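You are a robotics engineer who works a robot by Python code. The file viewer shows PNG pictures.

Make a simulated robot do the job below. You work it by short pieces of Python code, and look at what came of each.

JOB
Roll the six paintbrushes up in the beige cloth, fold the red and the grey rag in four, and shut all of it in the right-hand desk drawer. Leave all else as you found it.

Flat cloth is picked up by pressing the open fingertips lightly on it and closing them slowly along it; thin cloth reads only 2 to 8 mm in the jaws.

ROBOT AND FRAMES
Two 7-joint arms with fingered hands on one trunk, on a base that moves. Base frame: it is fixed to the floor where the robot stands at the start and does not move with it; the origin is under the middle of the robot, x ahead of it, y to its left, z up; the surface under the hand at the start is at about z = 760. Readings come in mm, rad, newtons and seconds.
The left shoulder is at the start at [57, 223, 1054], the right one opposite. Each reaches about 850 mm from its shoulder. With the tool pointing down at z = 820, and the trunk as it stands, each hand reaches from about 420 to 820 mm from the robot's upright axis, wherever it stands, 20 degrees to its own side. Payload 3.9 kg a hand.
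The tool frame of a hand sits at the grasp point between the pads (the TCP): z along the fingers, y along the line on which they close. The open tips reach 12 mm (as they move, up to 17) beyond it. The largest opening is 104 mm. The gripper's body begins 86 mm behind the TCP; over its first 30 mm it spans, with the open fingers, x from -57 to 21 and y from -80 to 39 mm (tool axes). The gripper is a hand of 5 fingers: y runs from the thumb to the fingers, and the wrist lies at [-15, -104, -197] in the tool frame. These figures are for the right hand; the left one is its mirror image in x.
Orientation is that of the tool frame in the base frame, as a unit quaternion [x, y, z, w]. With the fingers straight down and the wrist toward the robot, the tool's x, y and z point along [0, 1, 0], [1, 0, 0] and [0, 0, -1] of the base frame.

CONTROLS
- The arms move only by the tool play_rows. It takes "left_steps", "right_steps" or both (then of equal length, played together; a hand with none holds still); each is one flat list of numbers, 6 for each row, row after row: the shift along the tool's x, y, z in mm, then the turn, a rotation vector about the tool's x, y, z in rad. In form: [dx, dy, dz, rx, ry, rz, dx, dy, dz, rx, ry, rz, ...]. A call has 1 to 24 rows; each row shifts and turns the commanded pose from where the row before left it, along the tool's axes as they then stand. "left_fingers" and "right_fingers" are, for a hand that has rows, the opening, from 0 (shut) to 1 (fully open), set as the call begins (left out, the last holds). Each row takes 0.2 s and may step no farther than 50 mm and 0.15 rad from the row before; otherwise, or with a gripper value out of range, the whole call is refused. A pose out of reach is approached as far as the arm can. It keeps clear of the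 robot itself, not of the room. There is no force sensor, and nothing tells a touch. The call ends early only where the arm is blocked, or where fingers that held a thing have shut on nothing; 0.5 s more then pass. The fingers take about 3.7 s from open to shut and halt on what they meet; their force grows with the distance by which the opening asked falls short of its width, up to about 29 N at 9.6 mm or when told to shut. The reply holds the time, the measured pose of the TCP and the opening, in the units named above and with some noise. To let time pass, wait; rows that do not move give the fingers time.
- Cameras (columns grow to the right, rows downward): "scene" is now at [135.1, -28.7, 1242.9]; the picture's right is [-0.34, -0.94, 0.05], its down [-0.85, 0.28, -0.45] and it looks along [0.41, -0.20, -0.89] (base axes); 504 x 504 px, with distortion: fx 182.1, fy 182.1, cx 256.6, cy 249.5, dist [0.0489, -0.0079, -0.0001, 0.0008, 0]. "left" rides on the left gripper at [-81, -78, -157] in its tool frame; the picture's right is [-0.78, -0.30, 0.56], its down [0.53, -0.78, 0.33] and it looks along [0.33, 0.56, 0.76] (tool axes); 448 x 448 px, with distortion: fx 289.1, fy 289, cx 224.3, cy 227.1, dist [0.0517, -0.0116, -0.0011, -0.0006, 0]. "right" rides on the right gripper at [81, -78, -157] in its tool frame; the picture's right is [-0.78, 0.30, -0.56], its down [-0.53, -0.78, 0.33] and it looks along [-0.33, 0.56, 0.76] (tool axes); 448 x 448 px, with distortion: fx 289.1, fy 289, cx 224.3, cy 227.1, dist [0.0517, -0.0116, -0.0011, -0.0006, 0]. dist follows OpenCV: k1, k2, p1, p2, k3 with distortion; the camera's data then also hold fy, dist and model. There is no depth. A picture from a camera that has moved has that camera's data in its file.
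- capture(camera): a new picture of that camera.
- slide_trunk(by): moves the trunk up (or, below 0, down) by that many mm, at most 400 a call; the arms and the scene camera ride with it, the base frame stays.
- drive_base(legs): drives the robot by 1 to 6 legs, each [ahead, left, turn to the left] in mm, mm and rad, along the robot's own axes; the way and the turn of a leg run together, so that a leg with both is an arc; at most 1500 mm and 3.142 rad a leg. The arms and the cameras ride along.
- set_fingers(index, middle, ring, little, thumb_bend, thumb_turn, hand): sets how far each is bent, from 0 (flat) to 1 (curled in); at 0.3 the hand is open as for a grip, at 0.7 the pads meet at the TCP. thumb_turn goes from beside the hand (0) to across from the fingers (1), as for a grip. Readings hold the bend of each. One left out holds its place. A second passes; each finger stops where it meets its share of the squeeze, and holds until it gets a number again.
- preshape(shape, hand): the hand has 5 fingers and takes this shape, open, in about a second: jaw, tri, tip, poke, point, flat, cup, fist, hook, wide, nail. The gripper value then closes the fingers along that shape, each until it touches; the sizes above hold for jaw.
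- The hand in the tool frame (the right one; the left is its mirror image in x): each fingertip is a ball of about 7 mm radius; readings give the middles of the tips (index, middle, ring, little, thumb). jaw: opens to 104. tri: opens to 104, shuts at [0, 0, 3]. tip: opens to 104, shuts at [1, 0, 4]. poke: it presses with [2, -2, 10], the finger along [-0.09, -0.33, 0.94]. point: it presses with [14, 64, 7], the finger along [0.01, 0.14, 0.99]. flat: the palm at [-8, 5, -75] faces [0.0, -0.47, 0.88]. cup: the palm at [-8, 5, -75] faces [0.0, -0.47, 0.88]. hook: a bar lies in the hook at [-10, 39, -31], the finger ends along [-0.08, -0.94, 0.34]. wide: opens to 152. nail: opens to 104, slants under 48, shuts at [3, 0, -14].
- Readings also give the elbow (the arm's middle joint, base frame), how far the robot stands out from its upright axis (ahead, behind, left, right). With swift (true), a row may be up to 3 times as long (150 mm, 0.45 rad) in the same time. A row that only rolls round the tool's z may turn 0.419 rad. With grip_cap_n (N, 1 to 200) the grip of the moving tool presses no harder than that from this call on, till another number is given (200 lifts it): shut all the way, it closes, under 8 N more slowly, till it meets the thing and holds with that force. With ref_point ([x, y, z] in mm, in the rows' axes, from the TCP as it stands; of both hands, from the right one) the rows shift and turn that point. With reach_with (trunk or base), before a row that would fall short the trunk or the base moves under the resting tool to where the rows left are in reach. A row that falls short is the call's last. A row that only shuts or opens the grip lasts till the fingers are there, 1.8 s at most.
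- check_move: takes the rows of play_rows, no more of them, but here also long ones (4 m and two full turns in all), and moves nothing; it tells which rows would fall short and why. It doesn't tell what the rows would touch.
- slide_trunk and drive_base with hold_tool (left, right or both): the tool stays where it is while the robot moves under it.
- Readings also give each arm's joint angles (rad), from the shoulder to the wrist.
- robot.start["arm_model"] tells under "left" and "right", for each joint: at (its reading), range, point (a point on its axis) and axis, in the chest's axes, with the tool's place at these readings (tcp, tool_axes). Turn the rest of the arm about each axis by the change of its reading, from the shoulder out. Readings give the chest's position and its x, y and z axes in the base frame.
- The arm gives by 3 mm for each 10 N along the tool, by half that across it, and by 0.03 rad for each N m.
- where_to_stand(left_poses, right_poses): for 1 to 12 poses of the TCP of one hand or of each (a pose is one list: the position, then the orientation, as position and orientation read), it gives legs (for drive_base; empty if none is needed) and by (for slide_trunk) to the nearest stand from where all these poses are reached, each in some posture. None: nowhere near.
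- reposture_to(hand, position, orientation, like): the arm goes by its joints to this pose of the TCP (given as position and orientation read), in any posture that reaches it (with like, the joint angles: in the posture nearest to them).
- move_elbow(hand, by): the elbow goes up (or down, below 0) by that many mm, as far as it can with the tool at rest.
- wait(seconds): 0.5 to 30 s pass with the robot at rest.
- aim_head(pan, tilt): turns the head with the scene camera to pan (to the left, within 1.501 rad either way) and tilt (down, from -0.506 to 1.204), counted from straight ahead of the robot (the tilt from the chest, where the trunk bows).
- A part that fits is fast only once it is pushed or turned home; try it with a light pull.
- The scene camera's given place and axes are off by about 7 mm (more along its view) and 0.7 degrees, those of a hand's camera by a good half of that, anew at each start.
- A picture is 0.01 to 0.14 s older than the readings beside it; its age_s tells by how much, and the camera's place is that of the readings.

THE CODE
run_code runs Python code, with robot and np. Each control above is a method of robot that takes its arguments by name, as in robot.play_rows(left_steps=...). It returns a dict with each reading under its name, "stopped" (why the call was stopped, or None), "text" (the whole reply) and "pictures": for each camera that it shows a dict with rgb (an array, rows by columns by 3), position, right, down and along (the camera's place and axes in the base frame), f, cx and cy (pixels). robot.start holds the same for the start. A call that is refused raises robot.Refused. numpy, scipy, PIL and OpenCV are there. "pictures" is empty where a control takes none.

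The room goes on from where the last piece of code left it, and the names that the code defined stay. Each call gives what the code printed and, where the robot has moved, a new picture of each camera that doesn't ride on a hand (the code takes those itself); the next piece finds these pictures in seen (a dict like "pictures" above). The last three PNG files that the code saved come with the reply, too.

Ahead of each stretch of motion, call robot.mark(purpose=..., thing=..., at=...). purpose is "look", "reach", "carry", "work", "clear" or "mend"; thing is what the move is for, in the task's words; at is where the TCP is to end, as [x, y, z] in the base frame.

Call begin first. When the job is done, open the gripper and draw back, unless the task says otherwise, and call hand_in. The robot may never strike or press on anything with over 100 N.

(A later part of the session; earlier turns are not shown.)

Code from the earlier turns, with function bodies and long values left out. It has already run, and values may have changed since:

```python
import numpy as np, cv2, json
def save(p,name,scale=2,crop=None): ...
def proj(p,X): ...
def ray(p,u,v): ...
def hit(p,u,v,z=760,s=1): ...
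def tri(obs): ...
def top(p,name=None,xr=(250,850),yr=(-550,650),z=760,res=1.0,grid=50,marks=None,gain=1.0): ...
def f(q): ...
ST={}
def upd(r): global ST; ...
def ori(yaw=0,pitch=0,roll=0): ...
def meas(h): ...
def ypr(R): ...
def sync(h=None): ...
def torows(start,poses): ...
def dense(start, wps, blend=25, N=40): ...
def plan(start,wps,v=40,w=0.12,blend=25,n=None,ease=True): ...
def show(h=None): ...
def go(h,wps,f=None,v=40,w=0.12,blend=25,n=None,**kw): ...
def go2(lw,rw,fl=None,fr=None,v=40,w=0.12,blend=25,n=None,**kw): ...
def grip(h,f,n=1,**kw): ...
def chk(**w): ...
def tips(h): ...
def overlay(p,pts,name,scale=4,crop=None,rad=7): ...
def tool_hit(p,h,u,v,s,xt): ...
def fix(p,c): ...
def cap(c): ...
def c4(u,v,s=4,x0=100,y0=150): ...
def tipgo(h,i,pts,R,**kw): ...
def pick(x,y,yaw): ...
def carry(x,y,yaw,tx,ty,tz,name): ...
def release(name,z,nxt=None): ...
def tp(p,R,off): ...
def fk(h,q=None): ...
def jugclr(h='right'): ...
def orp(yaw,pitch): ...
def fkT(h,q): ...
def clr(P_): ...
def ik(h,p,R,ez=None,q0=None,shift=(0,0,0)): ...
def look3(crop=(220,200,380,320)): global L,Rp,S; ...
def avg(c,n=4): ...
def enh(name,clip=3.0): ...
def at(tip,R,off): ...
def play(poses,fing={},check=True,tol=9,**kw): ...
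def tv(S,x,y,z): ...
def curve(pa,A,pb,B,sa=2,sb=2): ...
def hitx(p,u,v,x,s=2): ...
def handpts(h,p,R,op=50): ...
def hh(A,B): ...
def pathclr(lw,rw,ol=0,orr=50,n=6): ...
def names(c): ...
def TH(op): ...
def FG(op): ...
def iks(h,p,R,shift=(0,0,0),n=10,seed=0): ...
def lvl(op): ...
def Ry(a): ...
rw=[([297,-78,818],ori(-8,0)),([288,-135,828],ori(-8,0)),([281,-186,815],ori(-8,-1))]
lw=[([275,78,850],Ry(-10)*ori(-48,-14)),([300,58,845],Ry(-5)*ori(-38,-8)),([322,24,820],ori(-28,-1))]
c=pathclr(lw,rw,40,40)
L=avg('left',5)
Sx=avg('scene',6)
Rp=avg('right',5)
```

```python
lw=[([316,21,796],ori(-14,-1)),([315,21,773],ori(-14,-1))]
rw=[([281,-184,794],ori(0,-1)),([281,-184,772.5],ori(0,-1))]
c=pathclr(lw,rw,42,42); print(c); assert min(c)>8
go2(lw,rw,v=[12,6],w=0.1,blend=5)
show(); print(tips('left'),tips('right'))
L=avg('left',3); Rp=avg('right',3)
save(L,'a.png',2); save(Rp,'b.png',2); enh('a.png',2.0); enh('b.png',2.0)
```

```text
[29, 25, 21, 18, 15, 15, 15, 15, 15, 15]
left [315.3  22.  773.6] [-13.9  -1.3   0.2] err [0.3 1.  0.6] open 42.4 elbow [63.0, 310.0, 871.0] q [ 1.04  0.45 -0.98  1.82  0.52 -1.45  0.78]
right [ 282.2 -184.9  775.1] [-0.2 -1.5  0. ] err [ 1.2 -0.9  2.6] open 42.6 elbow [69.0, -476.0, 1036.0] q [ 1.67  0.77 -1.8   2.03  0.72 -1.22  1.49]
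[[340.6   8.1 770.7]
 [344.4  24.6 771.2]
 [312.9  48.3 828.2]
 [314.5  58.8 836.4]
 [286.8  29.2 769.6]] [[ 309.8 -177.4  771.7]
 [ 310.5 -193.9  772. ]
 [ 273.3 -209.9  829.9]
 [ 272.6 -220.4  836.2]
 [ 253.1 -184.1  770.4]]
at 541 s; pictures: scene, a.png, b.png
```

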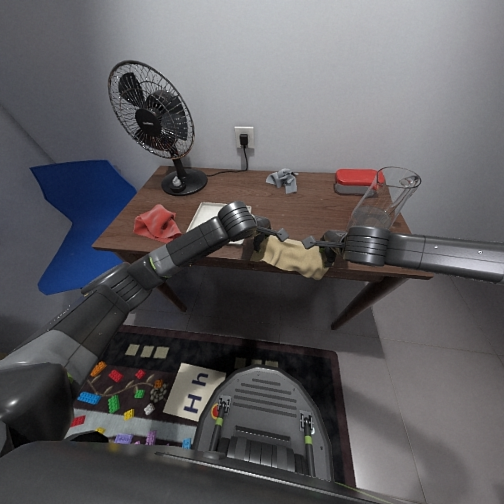

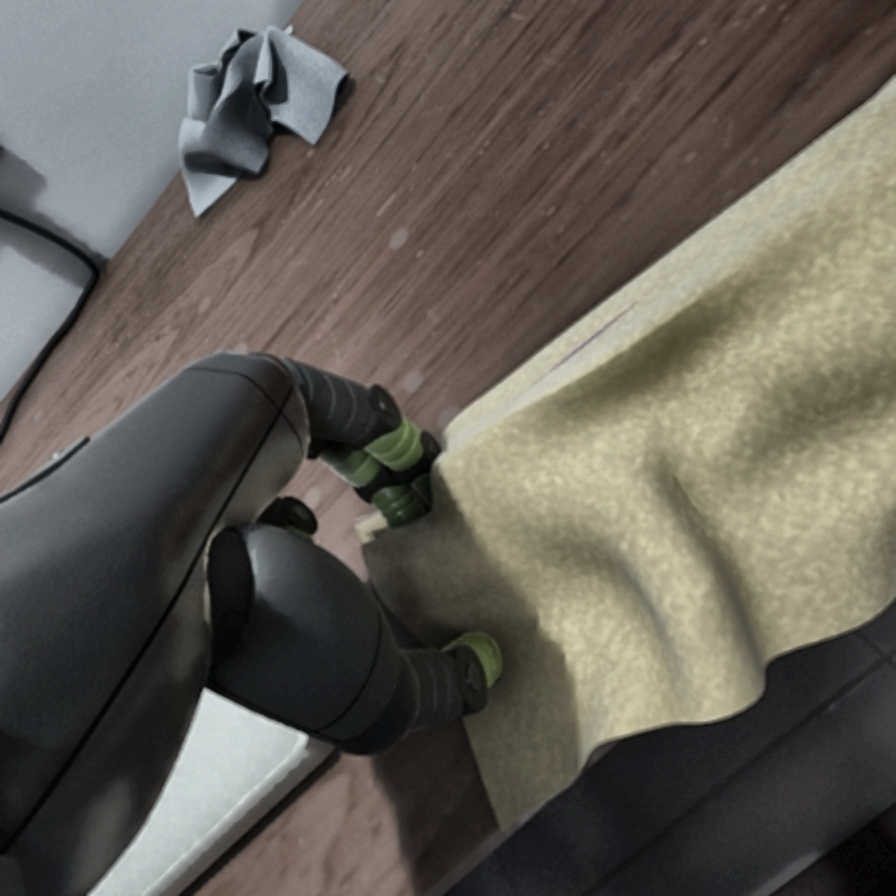

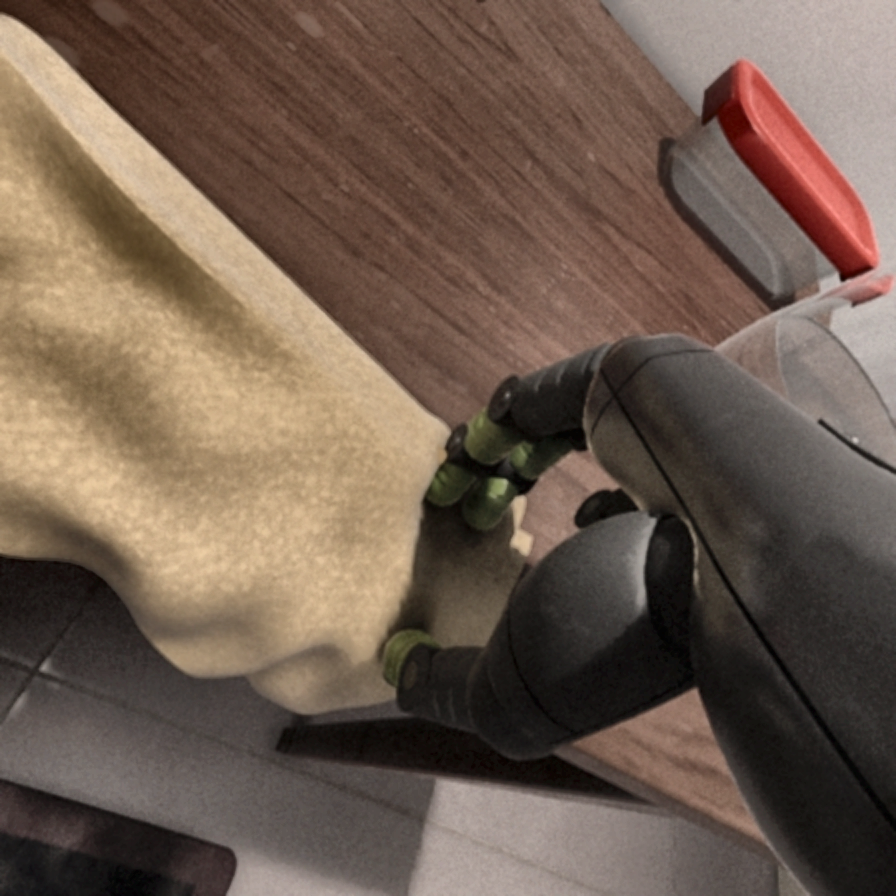

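```python
robot.mark(purpose='work',thing='tuck the end of the beige cloth under the roll',at=[320,-184,780])
go2([([317,20,772],ori(-14,-1.5))],[([283,-184,772.8],ori(0,-2))],fl=0,fr=0,n=9,grip_cap_n=20)
show(); print(ST['left_fingertips'],ST['right_fingertips'])
L=avg('left',3); Rp=avg('right',3); Sx=avg('scene',4)
save(L,'a.png',2); save(Rp,'b.png',2); enh('a.png',2.0); enh('b.png',2.0); save(Sx,'c.png',8,(235,195,350,290))
```

```text
left [316.6  21.  773.6] [-14.   -1.2   0.1] err [-0.4  1.   1.6] open 0.0 elbow [64.0, 308.0, 872.0] q [ 1.05  0.44 -0.98  1.81  0.52 -1.45  0.78]
right [ 284.  -183.8  774.9] [ 0.2 -1.8  0.2] err [1.  0.2 2.1] open 0.0 elbow [69.0, -475.0, 1035.0] q [ 1.67  0.76 -1.8   2.02  0.71 -1.21  1.49]
[[-10.7, 0.8, 4.4], [7.4, 4.1, 5.6], [24.7, -6.8, -57.8], [36.0, -8.2, -64.4], [-0.1, -10.7, 4.1]] [[9.2, 2.3, 4.1], [-8.0, 0.7, 5.6], [-25.0, -7.4, -55.0], [-35.5, -7.9, -61.3], [0.7, -16.3, 4.7]]
at 547 s; pictures: scene, a.png, b.png, c.png
```

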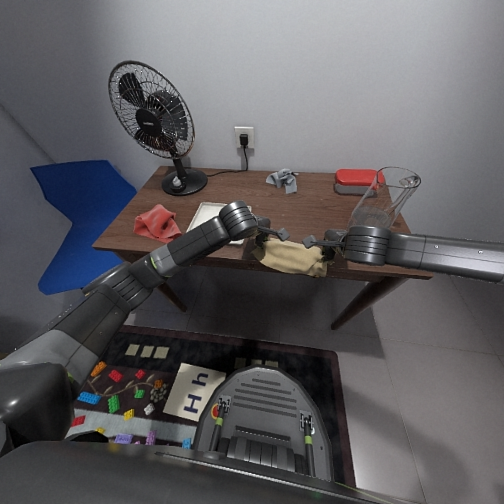

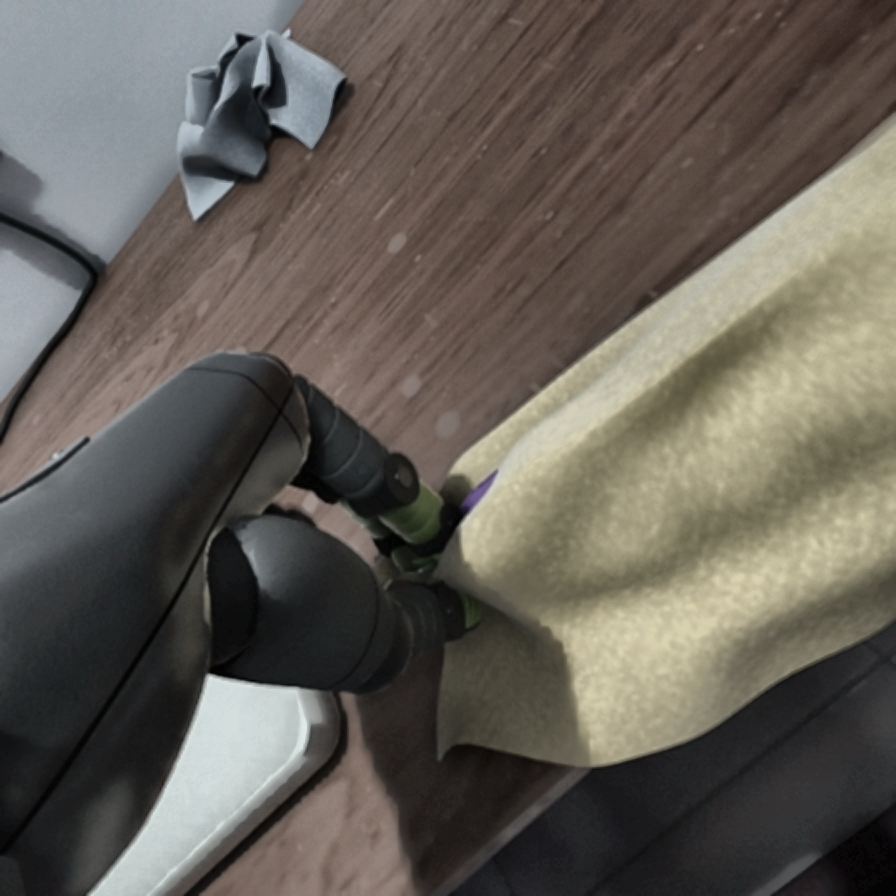

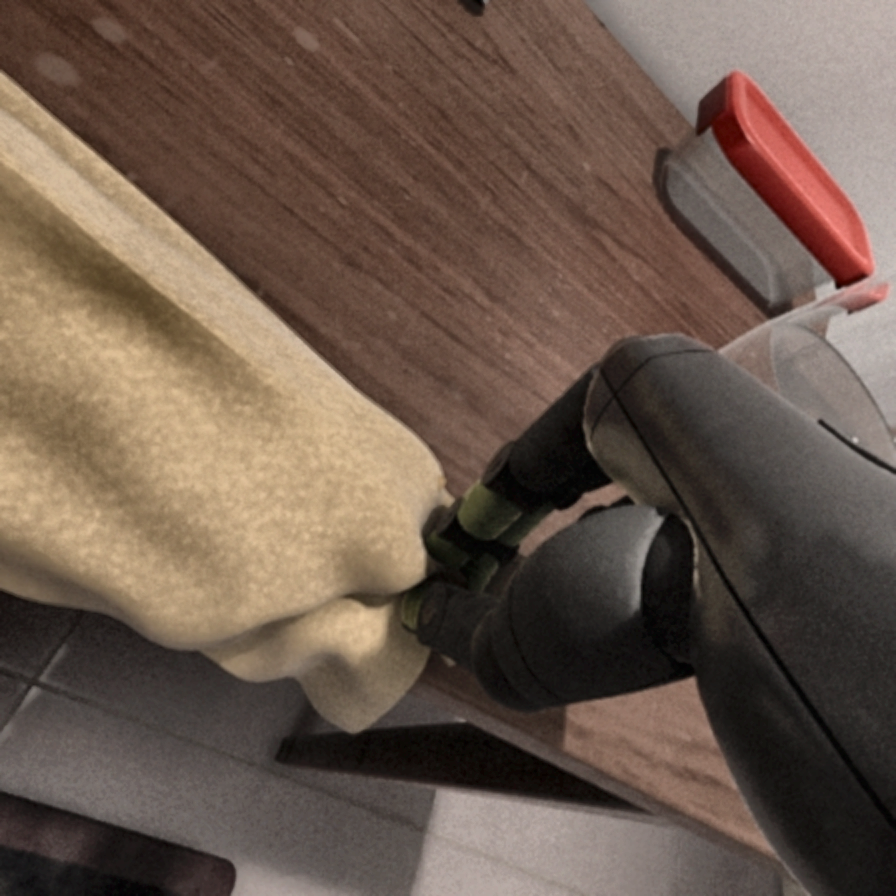

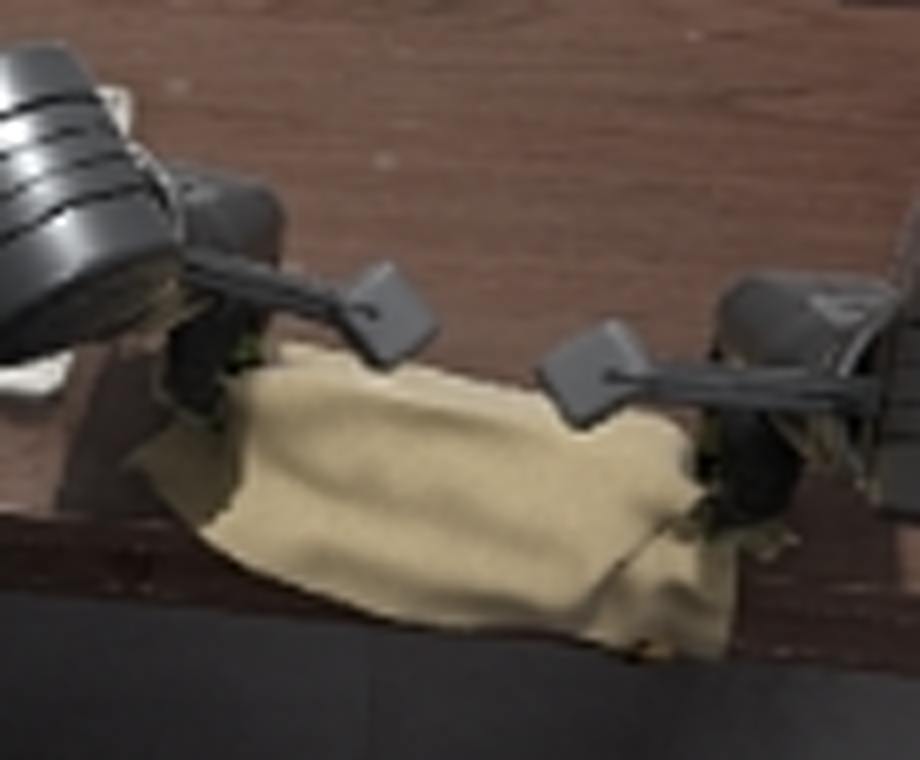

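```python
go2([([321,18,792],ori(-14,-1.5))],[([287,-182,792],ori(0,-2))],v=5)
show(); print(ST['left_fingertips'],ST['right_fingertips'])
L=avg('left',3); Rp=avg('right',3); Sx=avg('scene',4)
save(L,'a.png',2); save(Rp,'b.png',2); enh('a.png',2.0); enh('b.png',2.0); save(Sx,'c.png',8,(235,195,350,290))
```

```text
left [321.2  18.6 791.7] [-14.   -1.2   0.1] err [ 0.2  0.6 -0.3] open 0.0 elbow [72.0, 304.0, 879.0] q [ 1.08  0.43 -0.96  1.81  0.55 -1.48  0.77]
right [ 287.6 -181.9  791.8] [ 0.2 -1.7  0.1] err [ 0.6  0.1 -0.2] open 0.0 elbow [70.0, -475.0, 1042.0] q [ 1.7   0.76 -1.78  2.03  0.76 -1.23  1.46]
[[-7.9, 1.2, 3.8], [9.2, 3.0, 3.5], [25.6, -3.6, -66.4], [37.0, -5.3, -70.6], [0.3, -11.2, 3.9]] [[1.6, 3.0, 4.0], [-9.4, -0.1, 3.9], [-24.9, -4.5, -66.2], [-36.9, -6.0, -70.2], [1.1, -11.9, 3.7]]
at 550 s; pictures: scene, a.png, b.png, c.png
```

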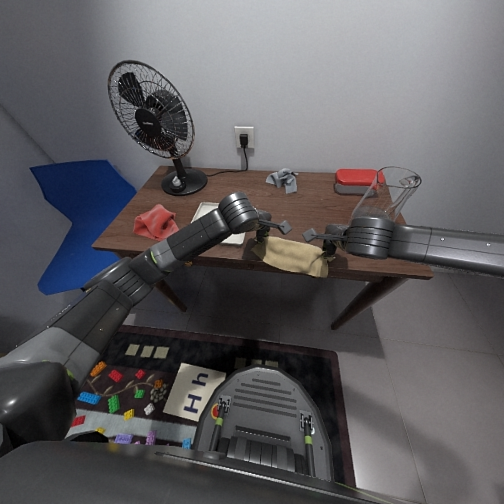

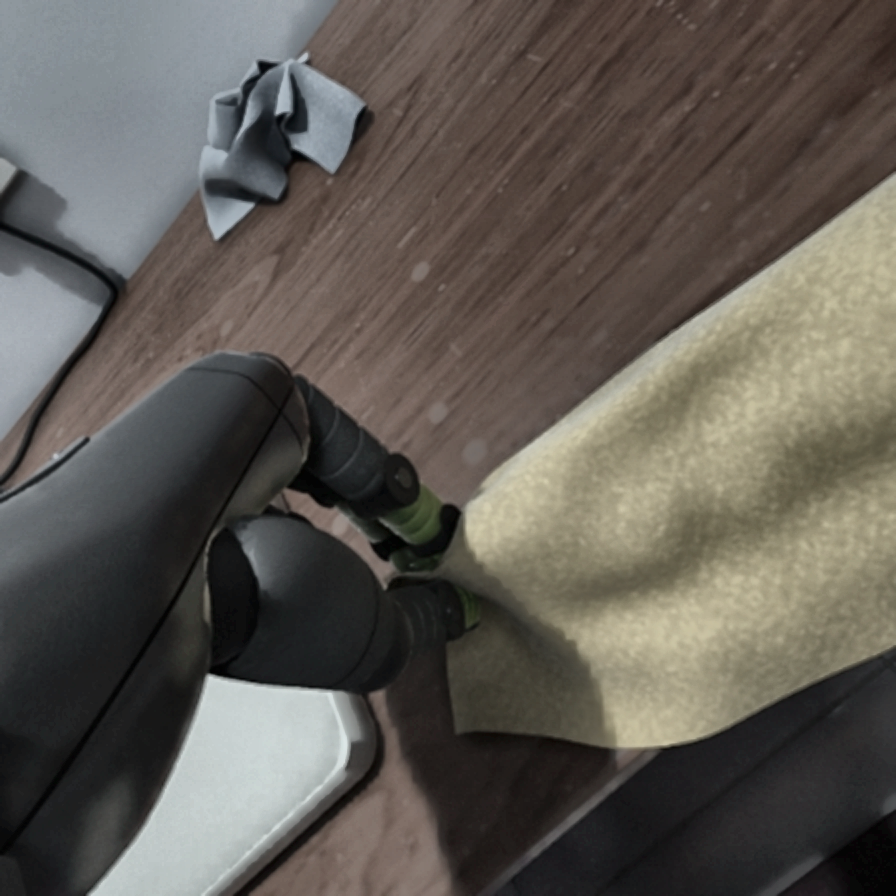

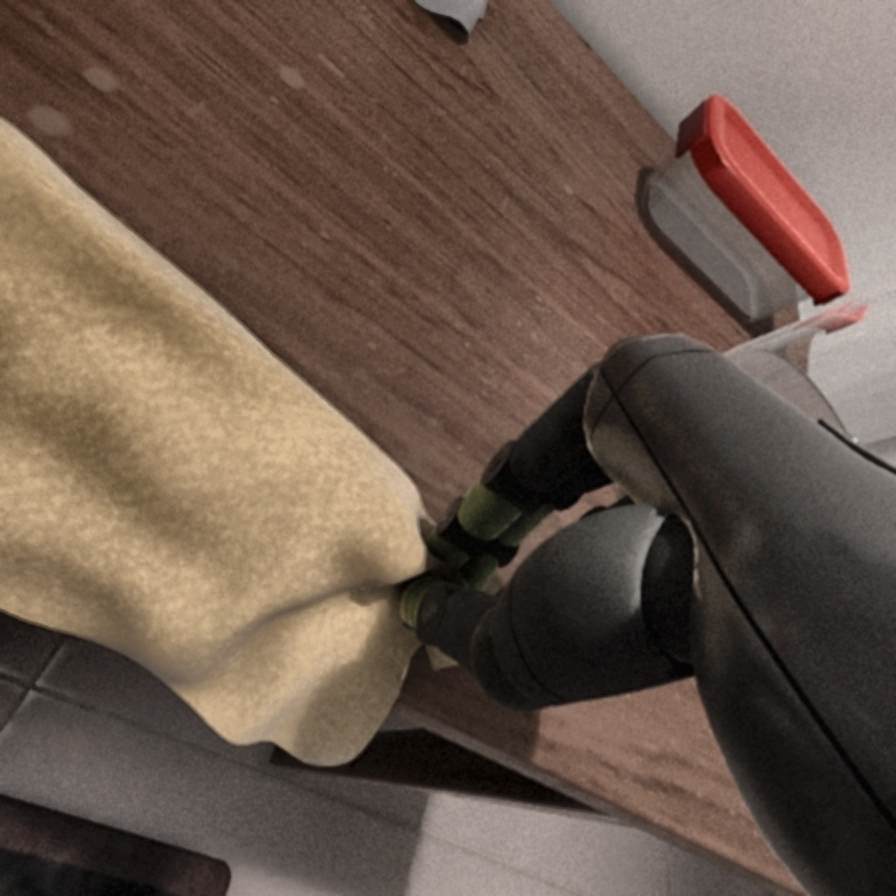

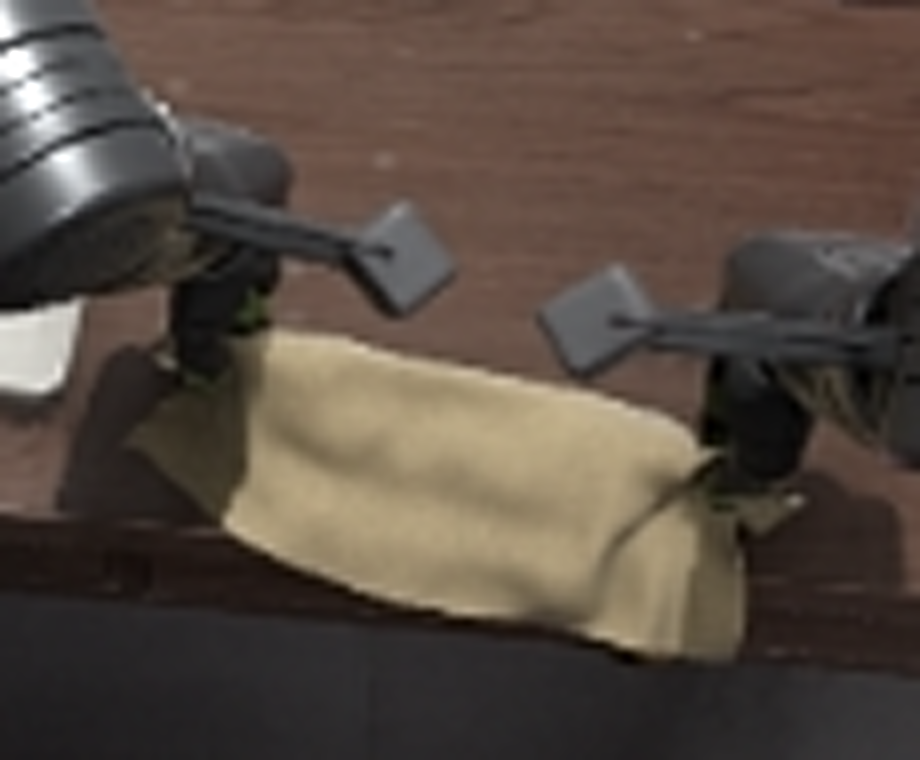

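```python
go2([([338,18,818],ori(-14,-6)),([362,19,842],ori(-14,-14))],[([310,-183,818],ori(0,-6)),([345,-183,842],ori(0,-14))],v=7)
show(); print(ST['left_fingertips'],ST['right_fingertips'])
L=avg('left',3); Rp=avg('right',3); Sx=avg('scene',4)
save(L,'a.png',2); save(Rp,'b.png',2); enh('a.png',2.0); enh('b.png',2.0); save(Sx,'c.png',8,(235,195,350,290))
```

```text
left [362.1  19.3 841.1] [-14.1 -13.5   0.3] err [ 0.1  0.3 -0.9] open 0.0 elbow [76.0, 311.0, 892.0] q [ 1.12  0.45 -0.94  1.83  0.44 -1.36  0.78]
right [ 345.5 -183.5  841.5] [  0.1 -13.8   0.3] err [ 0.5 -0.5 -0.5] open 0.0 elbow [72.0, -473.0, 1053.0] q [ 1.74  0.75 -1.74  1.97  0.61 -1.19  1.47]
[[-7.9, 1.2, 3.8], [9.2, 3.0, 3.5], [25.6, -3.6, -66.4], [37.0, -5.3, -70.6], [0.3, -11.2, 3.9]] [[1.6, 3.0, 4.0], [-9.4, -0.1, 3.9], [-24.9, -4.5, -66.2], [-36.9, -6.0, -70.2], [1.1, -11.9, 3.7]]
at 556 s; pictures: scene, a.png, b.png, c.png
```

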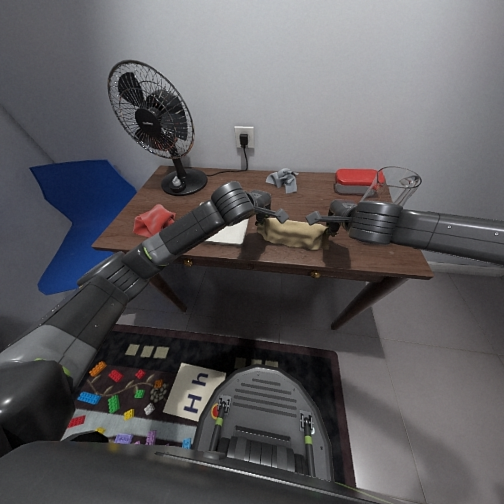

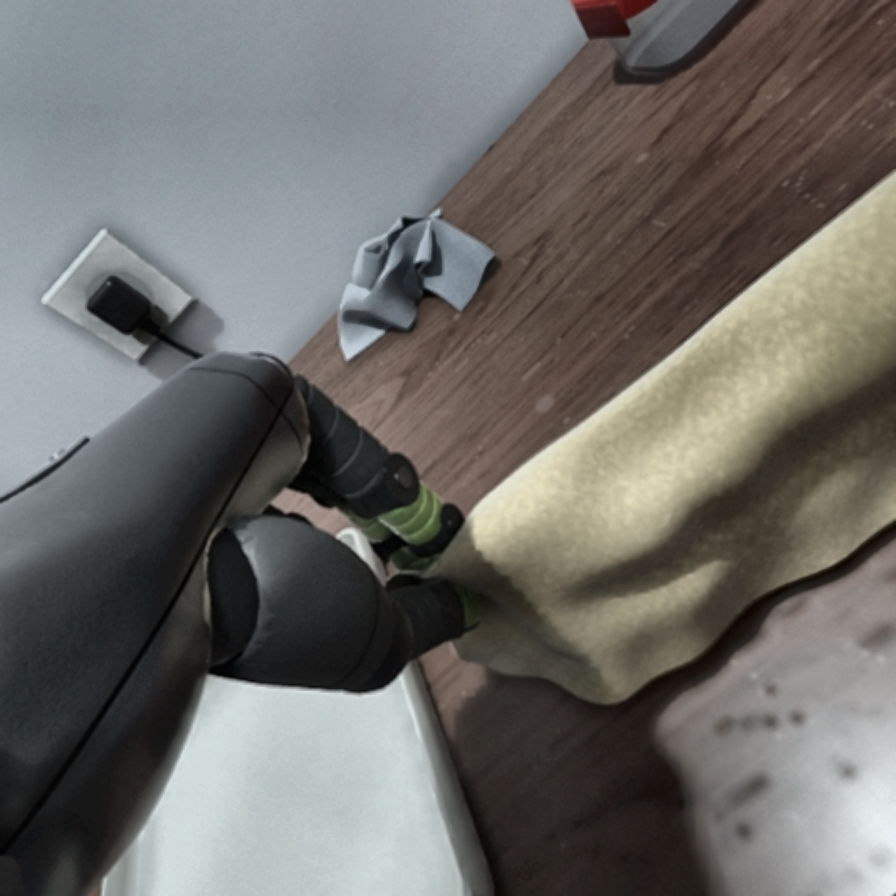

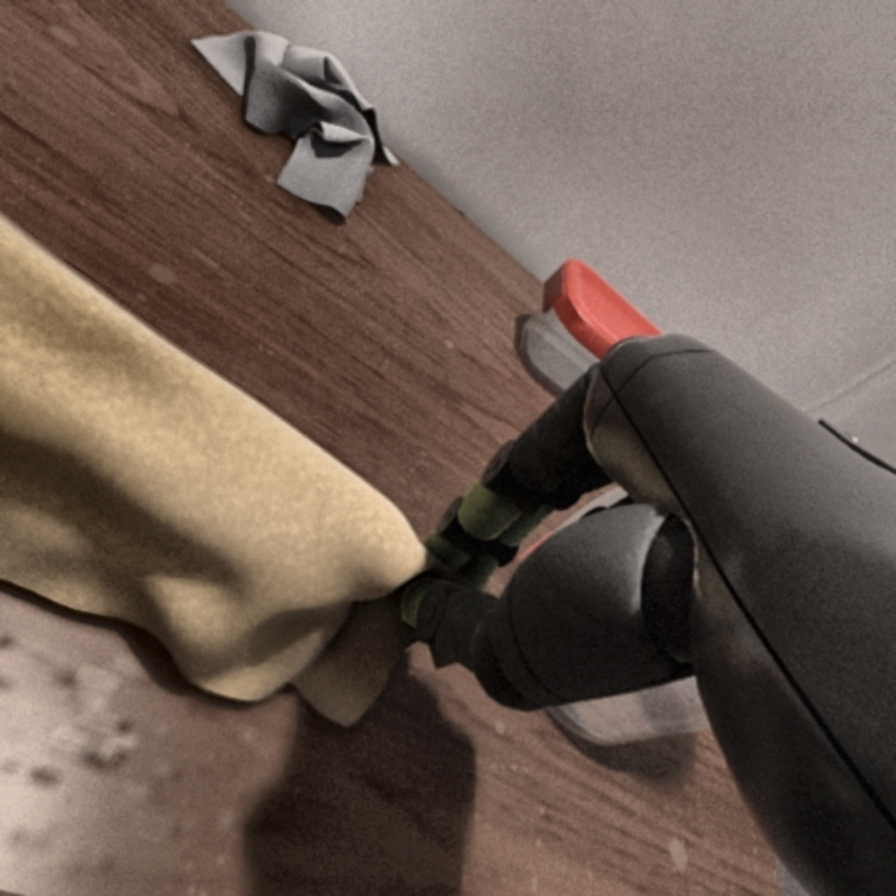

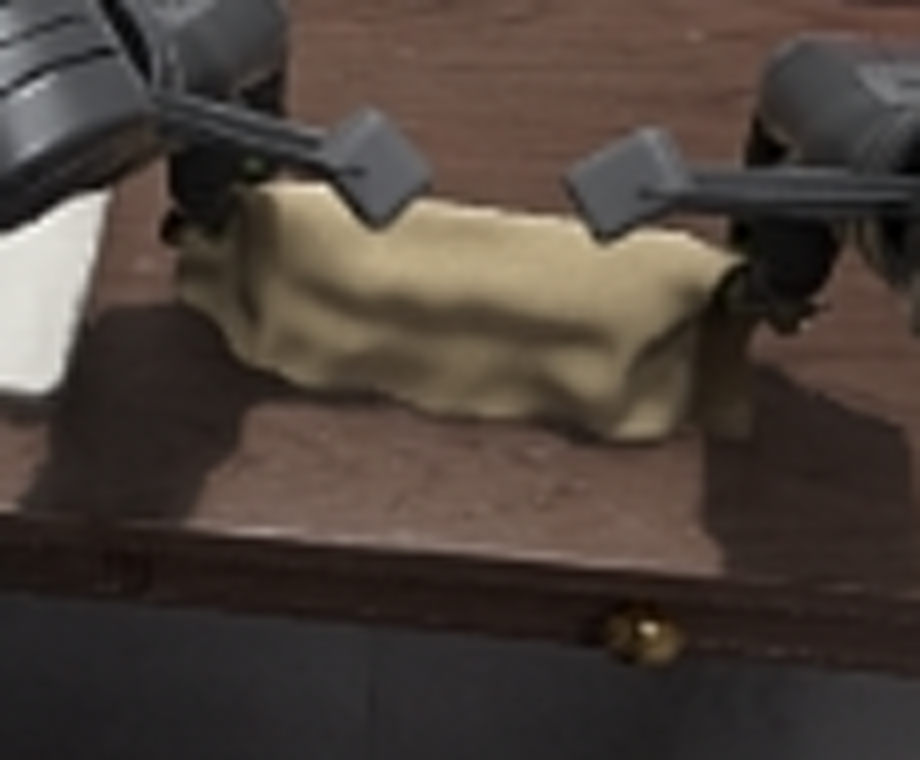

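```python
L=avg('left',5); Rp=avg('right',5); Sx=avg('scene',8)
print(tri([(Rp,240,701,2),(Sx,235+632/8,195+440/8,1)]))
print(tri([(Rp,347,724,2),(Sx,235+748/8,195+437/8,1)]))
print(tri([(L,610,703,2),(Sx,235+245/8,195+368/8,1)]))
for pic,u,v in [(L,760,598),(L,890,525),(Rp,5,582),(Rp,125,622)]:
    print([np.round(hit(pic,u,v,z,2)).tolist() for z in (765,780,795)])
for u,v in [(330,393),(420,412),(520,418)]:
    print([np.round(hit(Sx,235+u/8,195+v/8,z,1)).tolist() for z in (765,780,795)])
print('top silhouette'); 
for pic,u,v in [(L,600,410),(L,850,210),(Rp,100,298),(Rp,300,435)]:
    print([np.round(hit(pic,u,v,z,2)).tolist() for z in (820,835,850)])
for u,v in [(440,200),(520,210)]:
    print([np.round(hit(Sx,235+u/8,195+v/8,z,1)).tolist() for z in (820,835,850)])
```

```text
(array([ 306.2915644 , -149.17813321,  784.36849239]), [3.577764072767406, 3.57776407276733])
(array([ 314.79321831, -191.72524631,  781.9404493 ]), [0.09006618685651395, 0.09006618685642225])
(array([323.47094019,  11.99182145, 783.78215426]), [1.4436627363309624, 1.4436627363309245])
[[327.0, -48.0, 765.0], [321.0, -47.0, 780.0], [314.0, -46.0, 795.0]]
[[320.0, -92.0, 765.0], [314.0, -88.0, 780.0], [308.0, -84.0, 795.0]]
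[[319.0, -77.0, 765.0], [313.0, -79.0, 780.0], [307.0, -80.0, 795.0]]
[[322.0, -112.0, 765.0], [316.0, -111.0, 780.0], [310.0, -111.0, 795.0]]
[[331.0, -23.0, 765.0], [318.0, -23.0, 780.0], [306.0, -24.0, 795.0]]
[[325.0, -62.0, 765.0], [313.0, -61.0, 780.0], [301.0, -60.0, 795.0]]
[[327.0, -104.0, 765.0], [315.0, -102.0, 780.0], [303.0, -100.0, 795.0]]
top silhouette
[[388.0, -55.0, 820.0], [373.0, -53.0, 835.0], [358.0, -51.0, 850.0]]
[[379.0, -151.0, 820.0], [365.0, -140.0, 835.0], [351.0, -129.0, 850.0]]
[[387.0, -50.0, 820.0], [373.0, -55.0, 835.0], [358.0, -60.0, 850.0]]
[[383.0, -125.0, 820.0], [369.0, -123.0, 835.0], [355.0, -120.0, 850.0]]
[[398.0, -62.0, 820.0], [382.0, -60.0, 835.0], [365.0, -59.0, 850.0]]
[[396.0, -95.0, 820.0], [379.0, -93.0, 835.0], [363.0, -90.0, 850.0]]
at 556 s; pictures: none, as the robot has not moved
```

```python
def low(h,p,R,op=0,xmin=235):
    A=handpts(h,p,R,op); m=A[:,0]>xmin; return round((A[m,2]-A[m,3]).min(),1)
lw=[([392,19,846],orp(-12,-32)),([414,19,840],orp(-12,-48)),([408,19,826],orp(-12,-50)),([390,19,814],orp(-12,-48))]
rw=[([384,-183,846],orp(0,-32)),([410,-183,840],orp(0,-48)),([404,-183,826],orp(0,-50)),([386,-183,814],orp(0,-48))]
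c=pathclr(lw,rw,0,0); print(min(c),[low('left',*w) for w in lw]); assert min(c)>8
go2(lw,rw,v=[10,9,6,6],w=0.08,blend=8)
show(); print(ST['left_fingertips'],ST['right_fingertips'])
L=avg('left',3); Rp=avg('right',3); Sx=avg('scene',4)
save(L,'a.png',2); save(Rp,'b.png',2); enh('a.png',2.0); enh('b.png',2.0); save(Sx,'c.png',8,(235,195,350,290))
```

```text
7 [np.float64(832.8), np.float64(825.9), np.float64(810.3), np.float64(799.9)]
Traceback (most recent call last):
  File "code166", line 5, in <module>
    c=pathclr(lw,rw,0,0); print(min(c),[low('left',*w) for w in lw]); assert min(c)>8
                                                                             ^^^^^^^^
AssertionError
at 556 s; pictures: none, as the robot has not moved
```

```python
lw=[([392,19,846],orp(-18,-32)),([414,19,840],orp(-19,-48)),([408,19,826],orp(-19,-50)),([390,19,814],orp(-19,-48))]
rw=[([384,-183,846],orp(3,-32)),([410,-183,840],orp(4,-48)),([404,-183,826],orp(4,-50)),([386,-183,814],orp(4,-48))]
c=pathclr(lw,rw,0,0); print(min(c),[low('left',*w) for w in lw]); assert min(c)>10
go2(lw,rw,v=[10,9,6,6],w=0.08,blend=8)
show(); print(ST['left_fingertips'],ST['right_fingertips'])
L=avg('left',3); Rp=avg('right',3); Sx=avg('scene',4)
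save(L,'a.png',2); save(Rp,'b.png',2); enh('a.png',2.0); enh('b.png',2.0); save(Sx,'c.png',8,(235,195,350,290))
```

```text
18 [np.float64(832.9), np.float64(826.1), np.float64(811.1), np.float64(800.1)]
left [390.   19.5 813.6] [-27.6 -44.5  20.2] err [ 0.   0.5 -0.4] open 0.0 elbow [17.0, 321.0, 829.0] q [ 0.84  0.48 -1.03  1.82 -0.44 -0.9   0.99]
right [ 386.7 -183.3  812.6] [  5.9 -48.   -4.5] err [ 0.7 -0.3 -1.4] open 0.0 elbow [63.0, -467.0, 972.0] q [ 1.43  0.73 -1.82  1.89 -0.42 -1.21  1.85]
[[-9.1, 1.5, 4.1], [8.8, 4.5, 4.2], [25.6, -3.6, -66.4], [37.0, -5.3, -70.6], [0.3, -11.2, 3.9]] [[1.6, 3.0, 4.0], [-9.4, -0.1, 3.9], [-24.9, -4.5, -66.2], [-36.9, -6.0, -70.2], [1.1, -11.9, 3.7]]
at 562 s; pictures: scene, a.png, b.png, c.png
```

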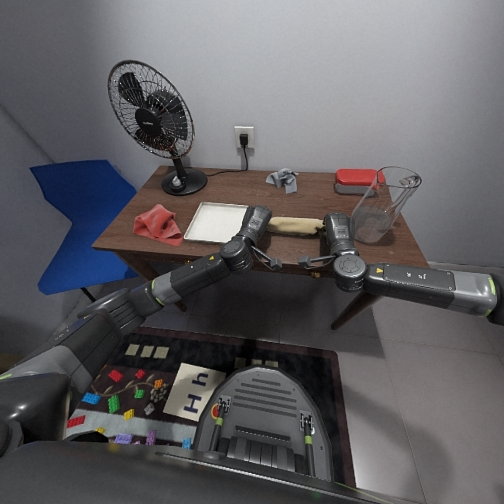

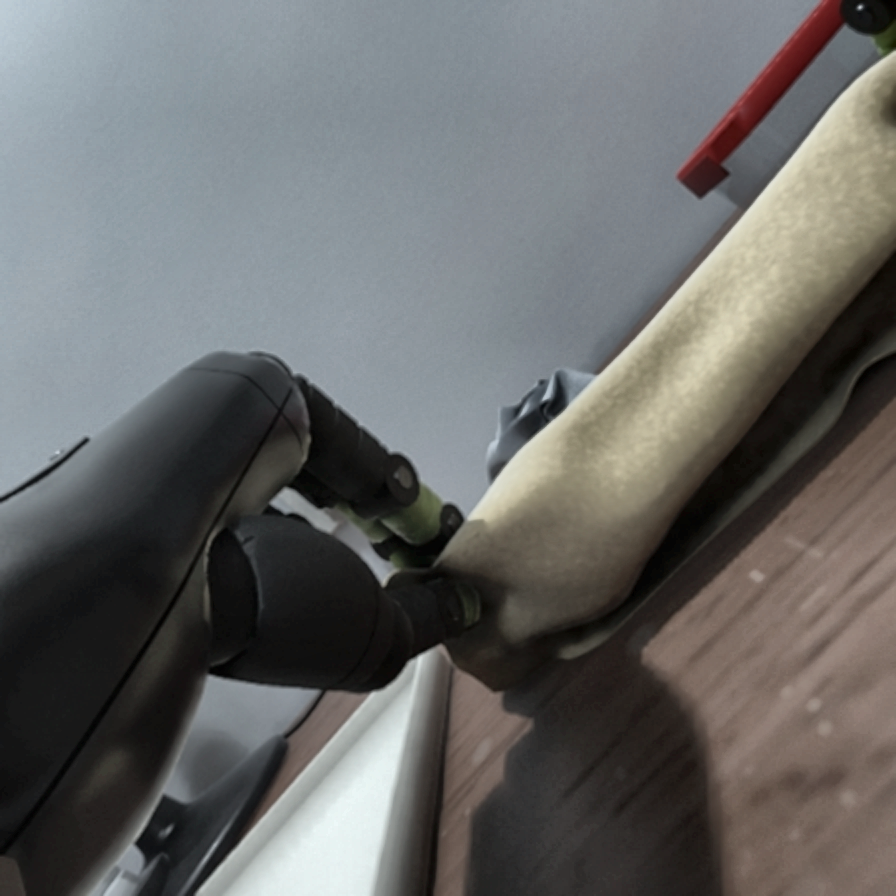

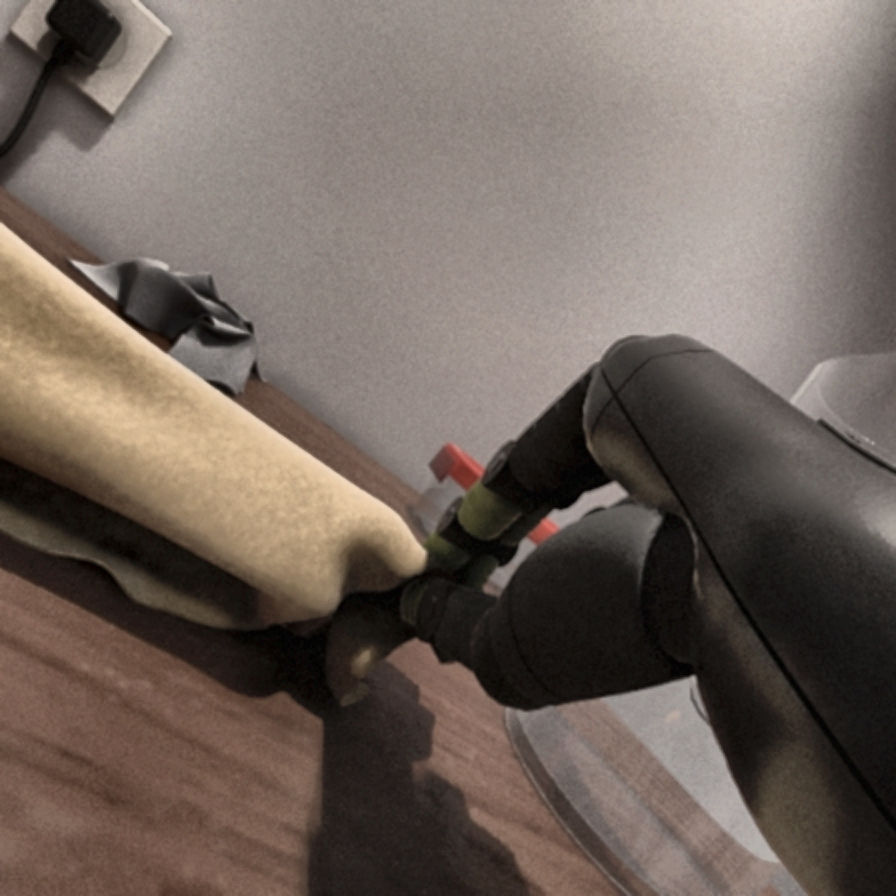

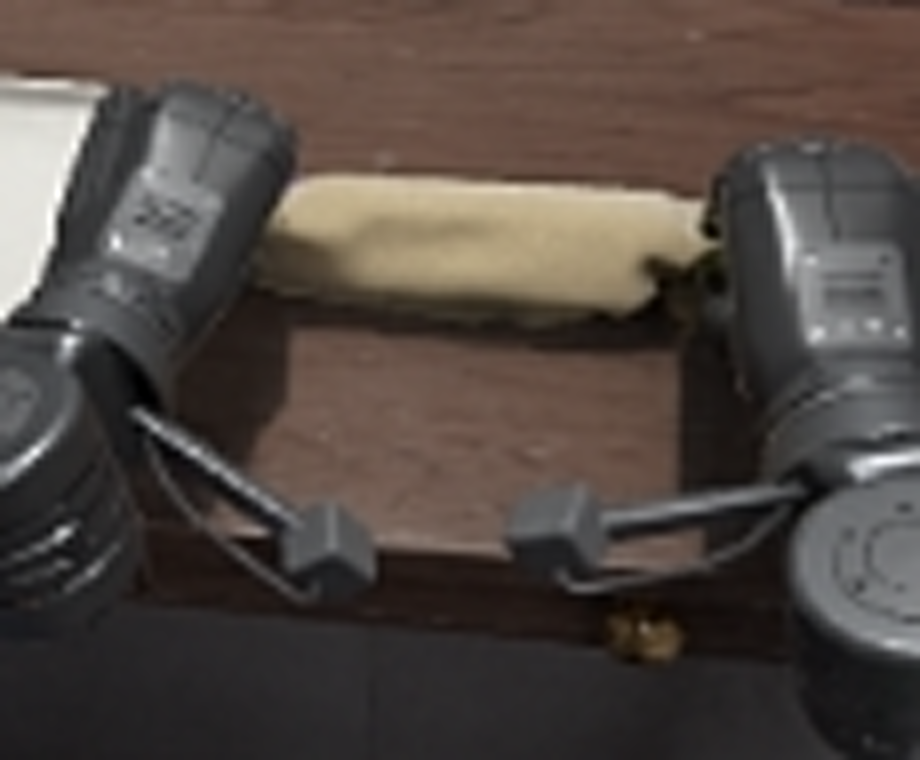

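```python
show()
look3()
```

```text
left [390.   19.5 813.6] [-27.6 -44.5  20.2] err [ 0.   0.5 -0.4] open 0.0 elbow [17.0, 321.0, 829.0] q [ 0.84  0.48 -1.03  1.82 -0.44 -0.9   0.99]
right [ 386.7 -183.3  812.6] [  5.9 -48.   -4.5] err [ 0.7 -0.3 -1.4] open 0.0 elbow [63.0, -467.0, 972.0] q [ 1.43  0.73 -1.82  1.89 -0.42 -1.21  1.85]
at 562 s; pictures: a.png, b.png, c.png
```

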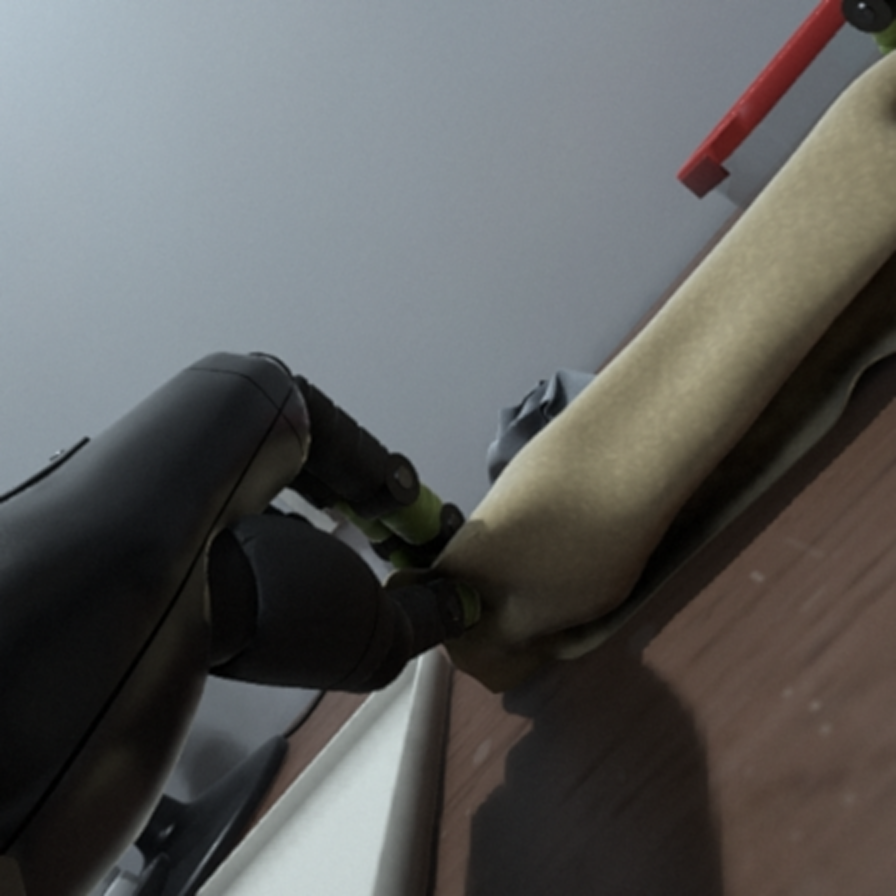

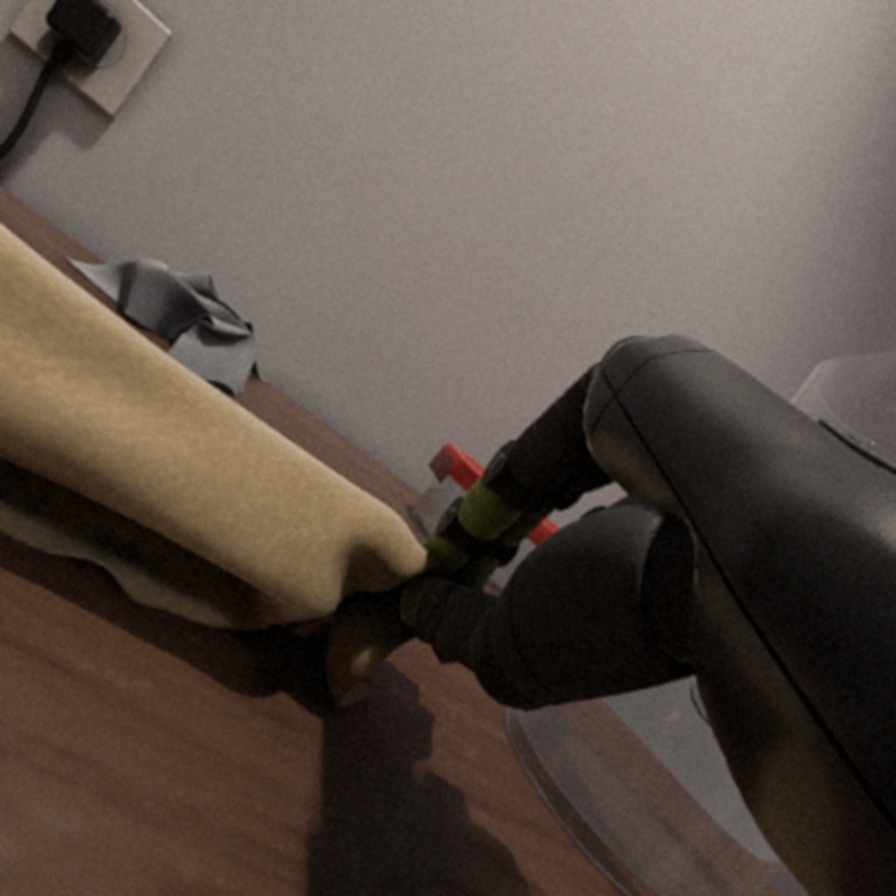

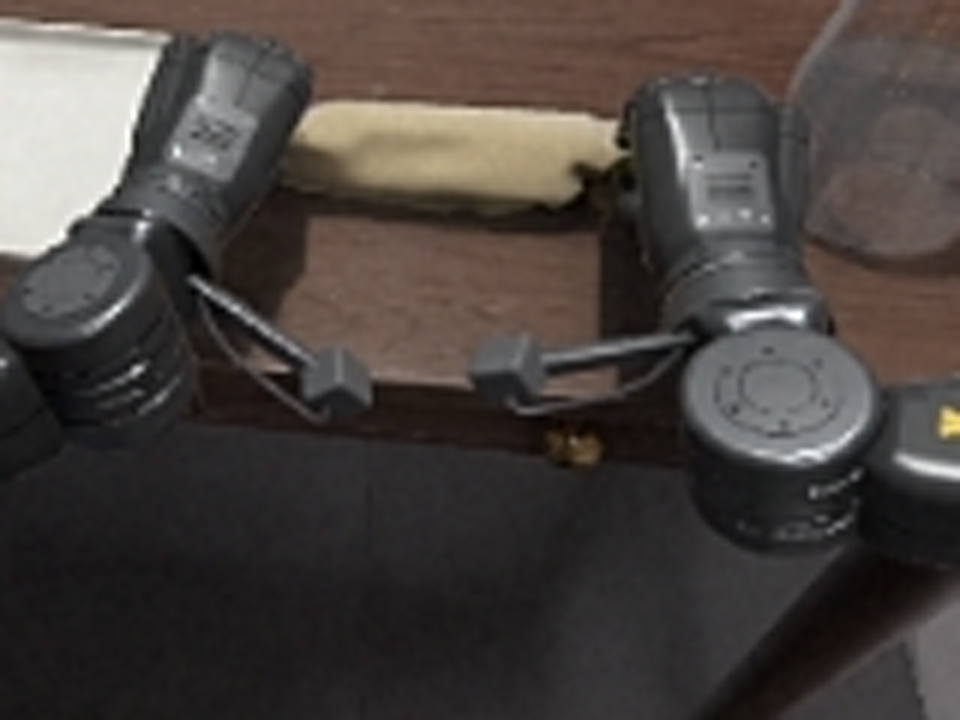

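```python
lw=[(np.array([365,19.5,811.]),orp(-19,-44)),(np.array([345,19.5,803.]),orp(-19,-38))]
rw=[(np.array([362,-183.3,811.]),orp(4,-44)),(np.array([342,-183.3,803.]),orp(4,-38))]
print(np.round(pathclr(lw,rw,0,0)))
for (p,R),(p2,R2) in zip(lw,rw): print(low('left',p,R),low('right',p2,R2), ik('left',p,R)[1], ik('right',p2,R2)[1])
robot.mark(purpose='carry',thing='roll of paintbrushes',at=[342,-183,803])
go2(lw,rw,v=10,w=0.05)
show(); print(jugclr()); look3()
```

```text
[25 25 25 25 26 26 26 26 26 26]
797.2 797.0 0.00035980726102271014 0.0002853912144956653
789.6 789.3 0.0006394012337322196 0.0005350385777552141
left [345.   20.  802.4] [-23.8 -35.6  14.5] err [ 0.   0.5 -0.6] open 0.0 elbow [14.0, 334.0, 836.0] q [ 0.85  0.53 -1.05  1.97 -0.22 -1.08  0.9 ]
right [ 342.  -184.1  802.2] [  4.8 -37.8  -2.8] err [ 0.  -0.8 -0.8] open 0.0 elbow [54.0, -482.0, 985.0] q [ 1.46  0.79 -1.82  2.05 -0.2  -1.24  1.76]
(49, array([ 345., -183.,  794.]))
at 564 s; pictures: scene, a.png, b.png, c.png
```

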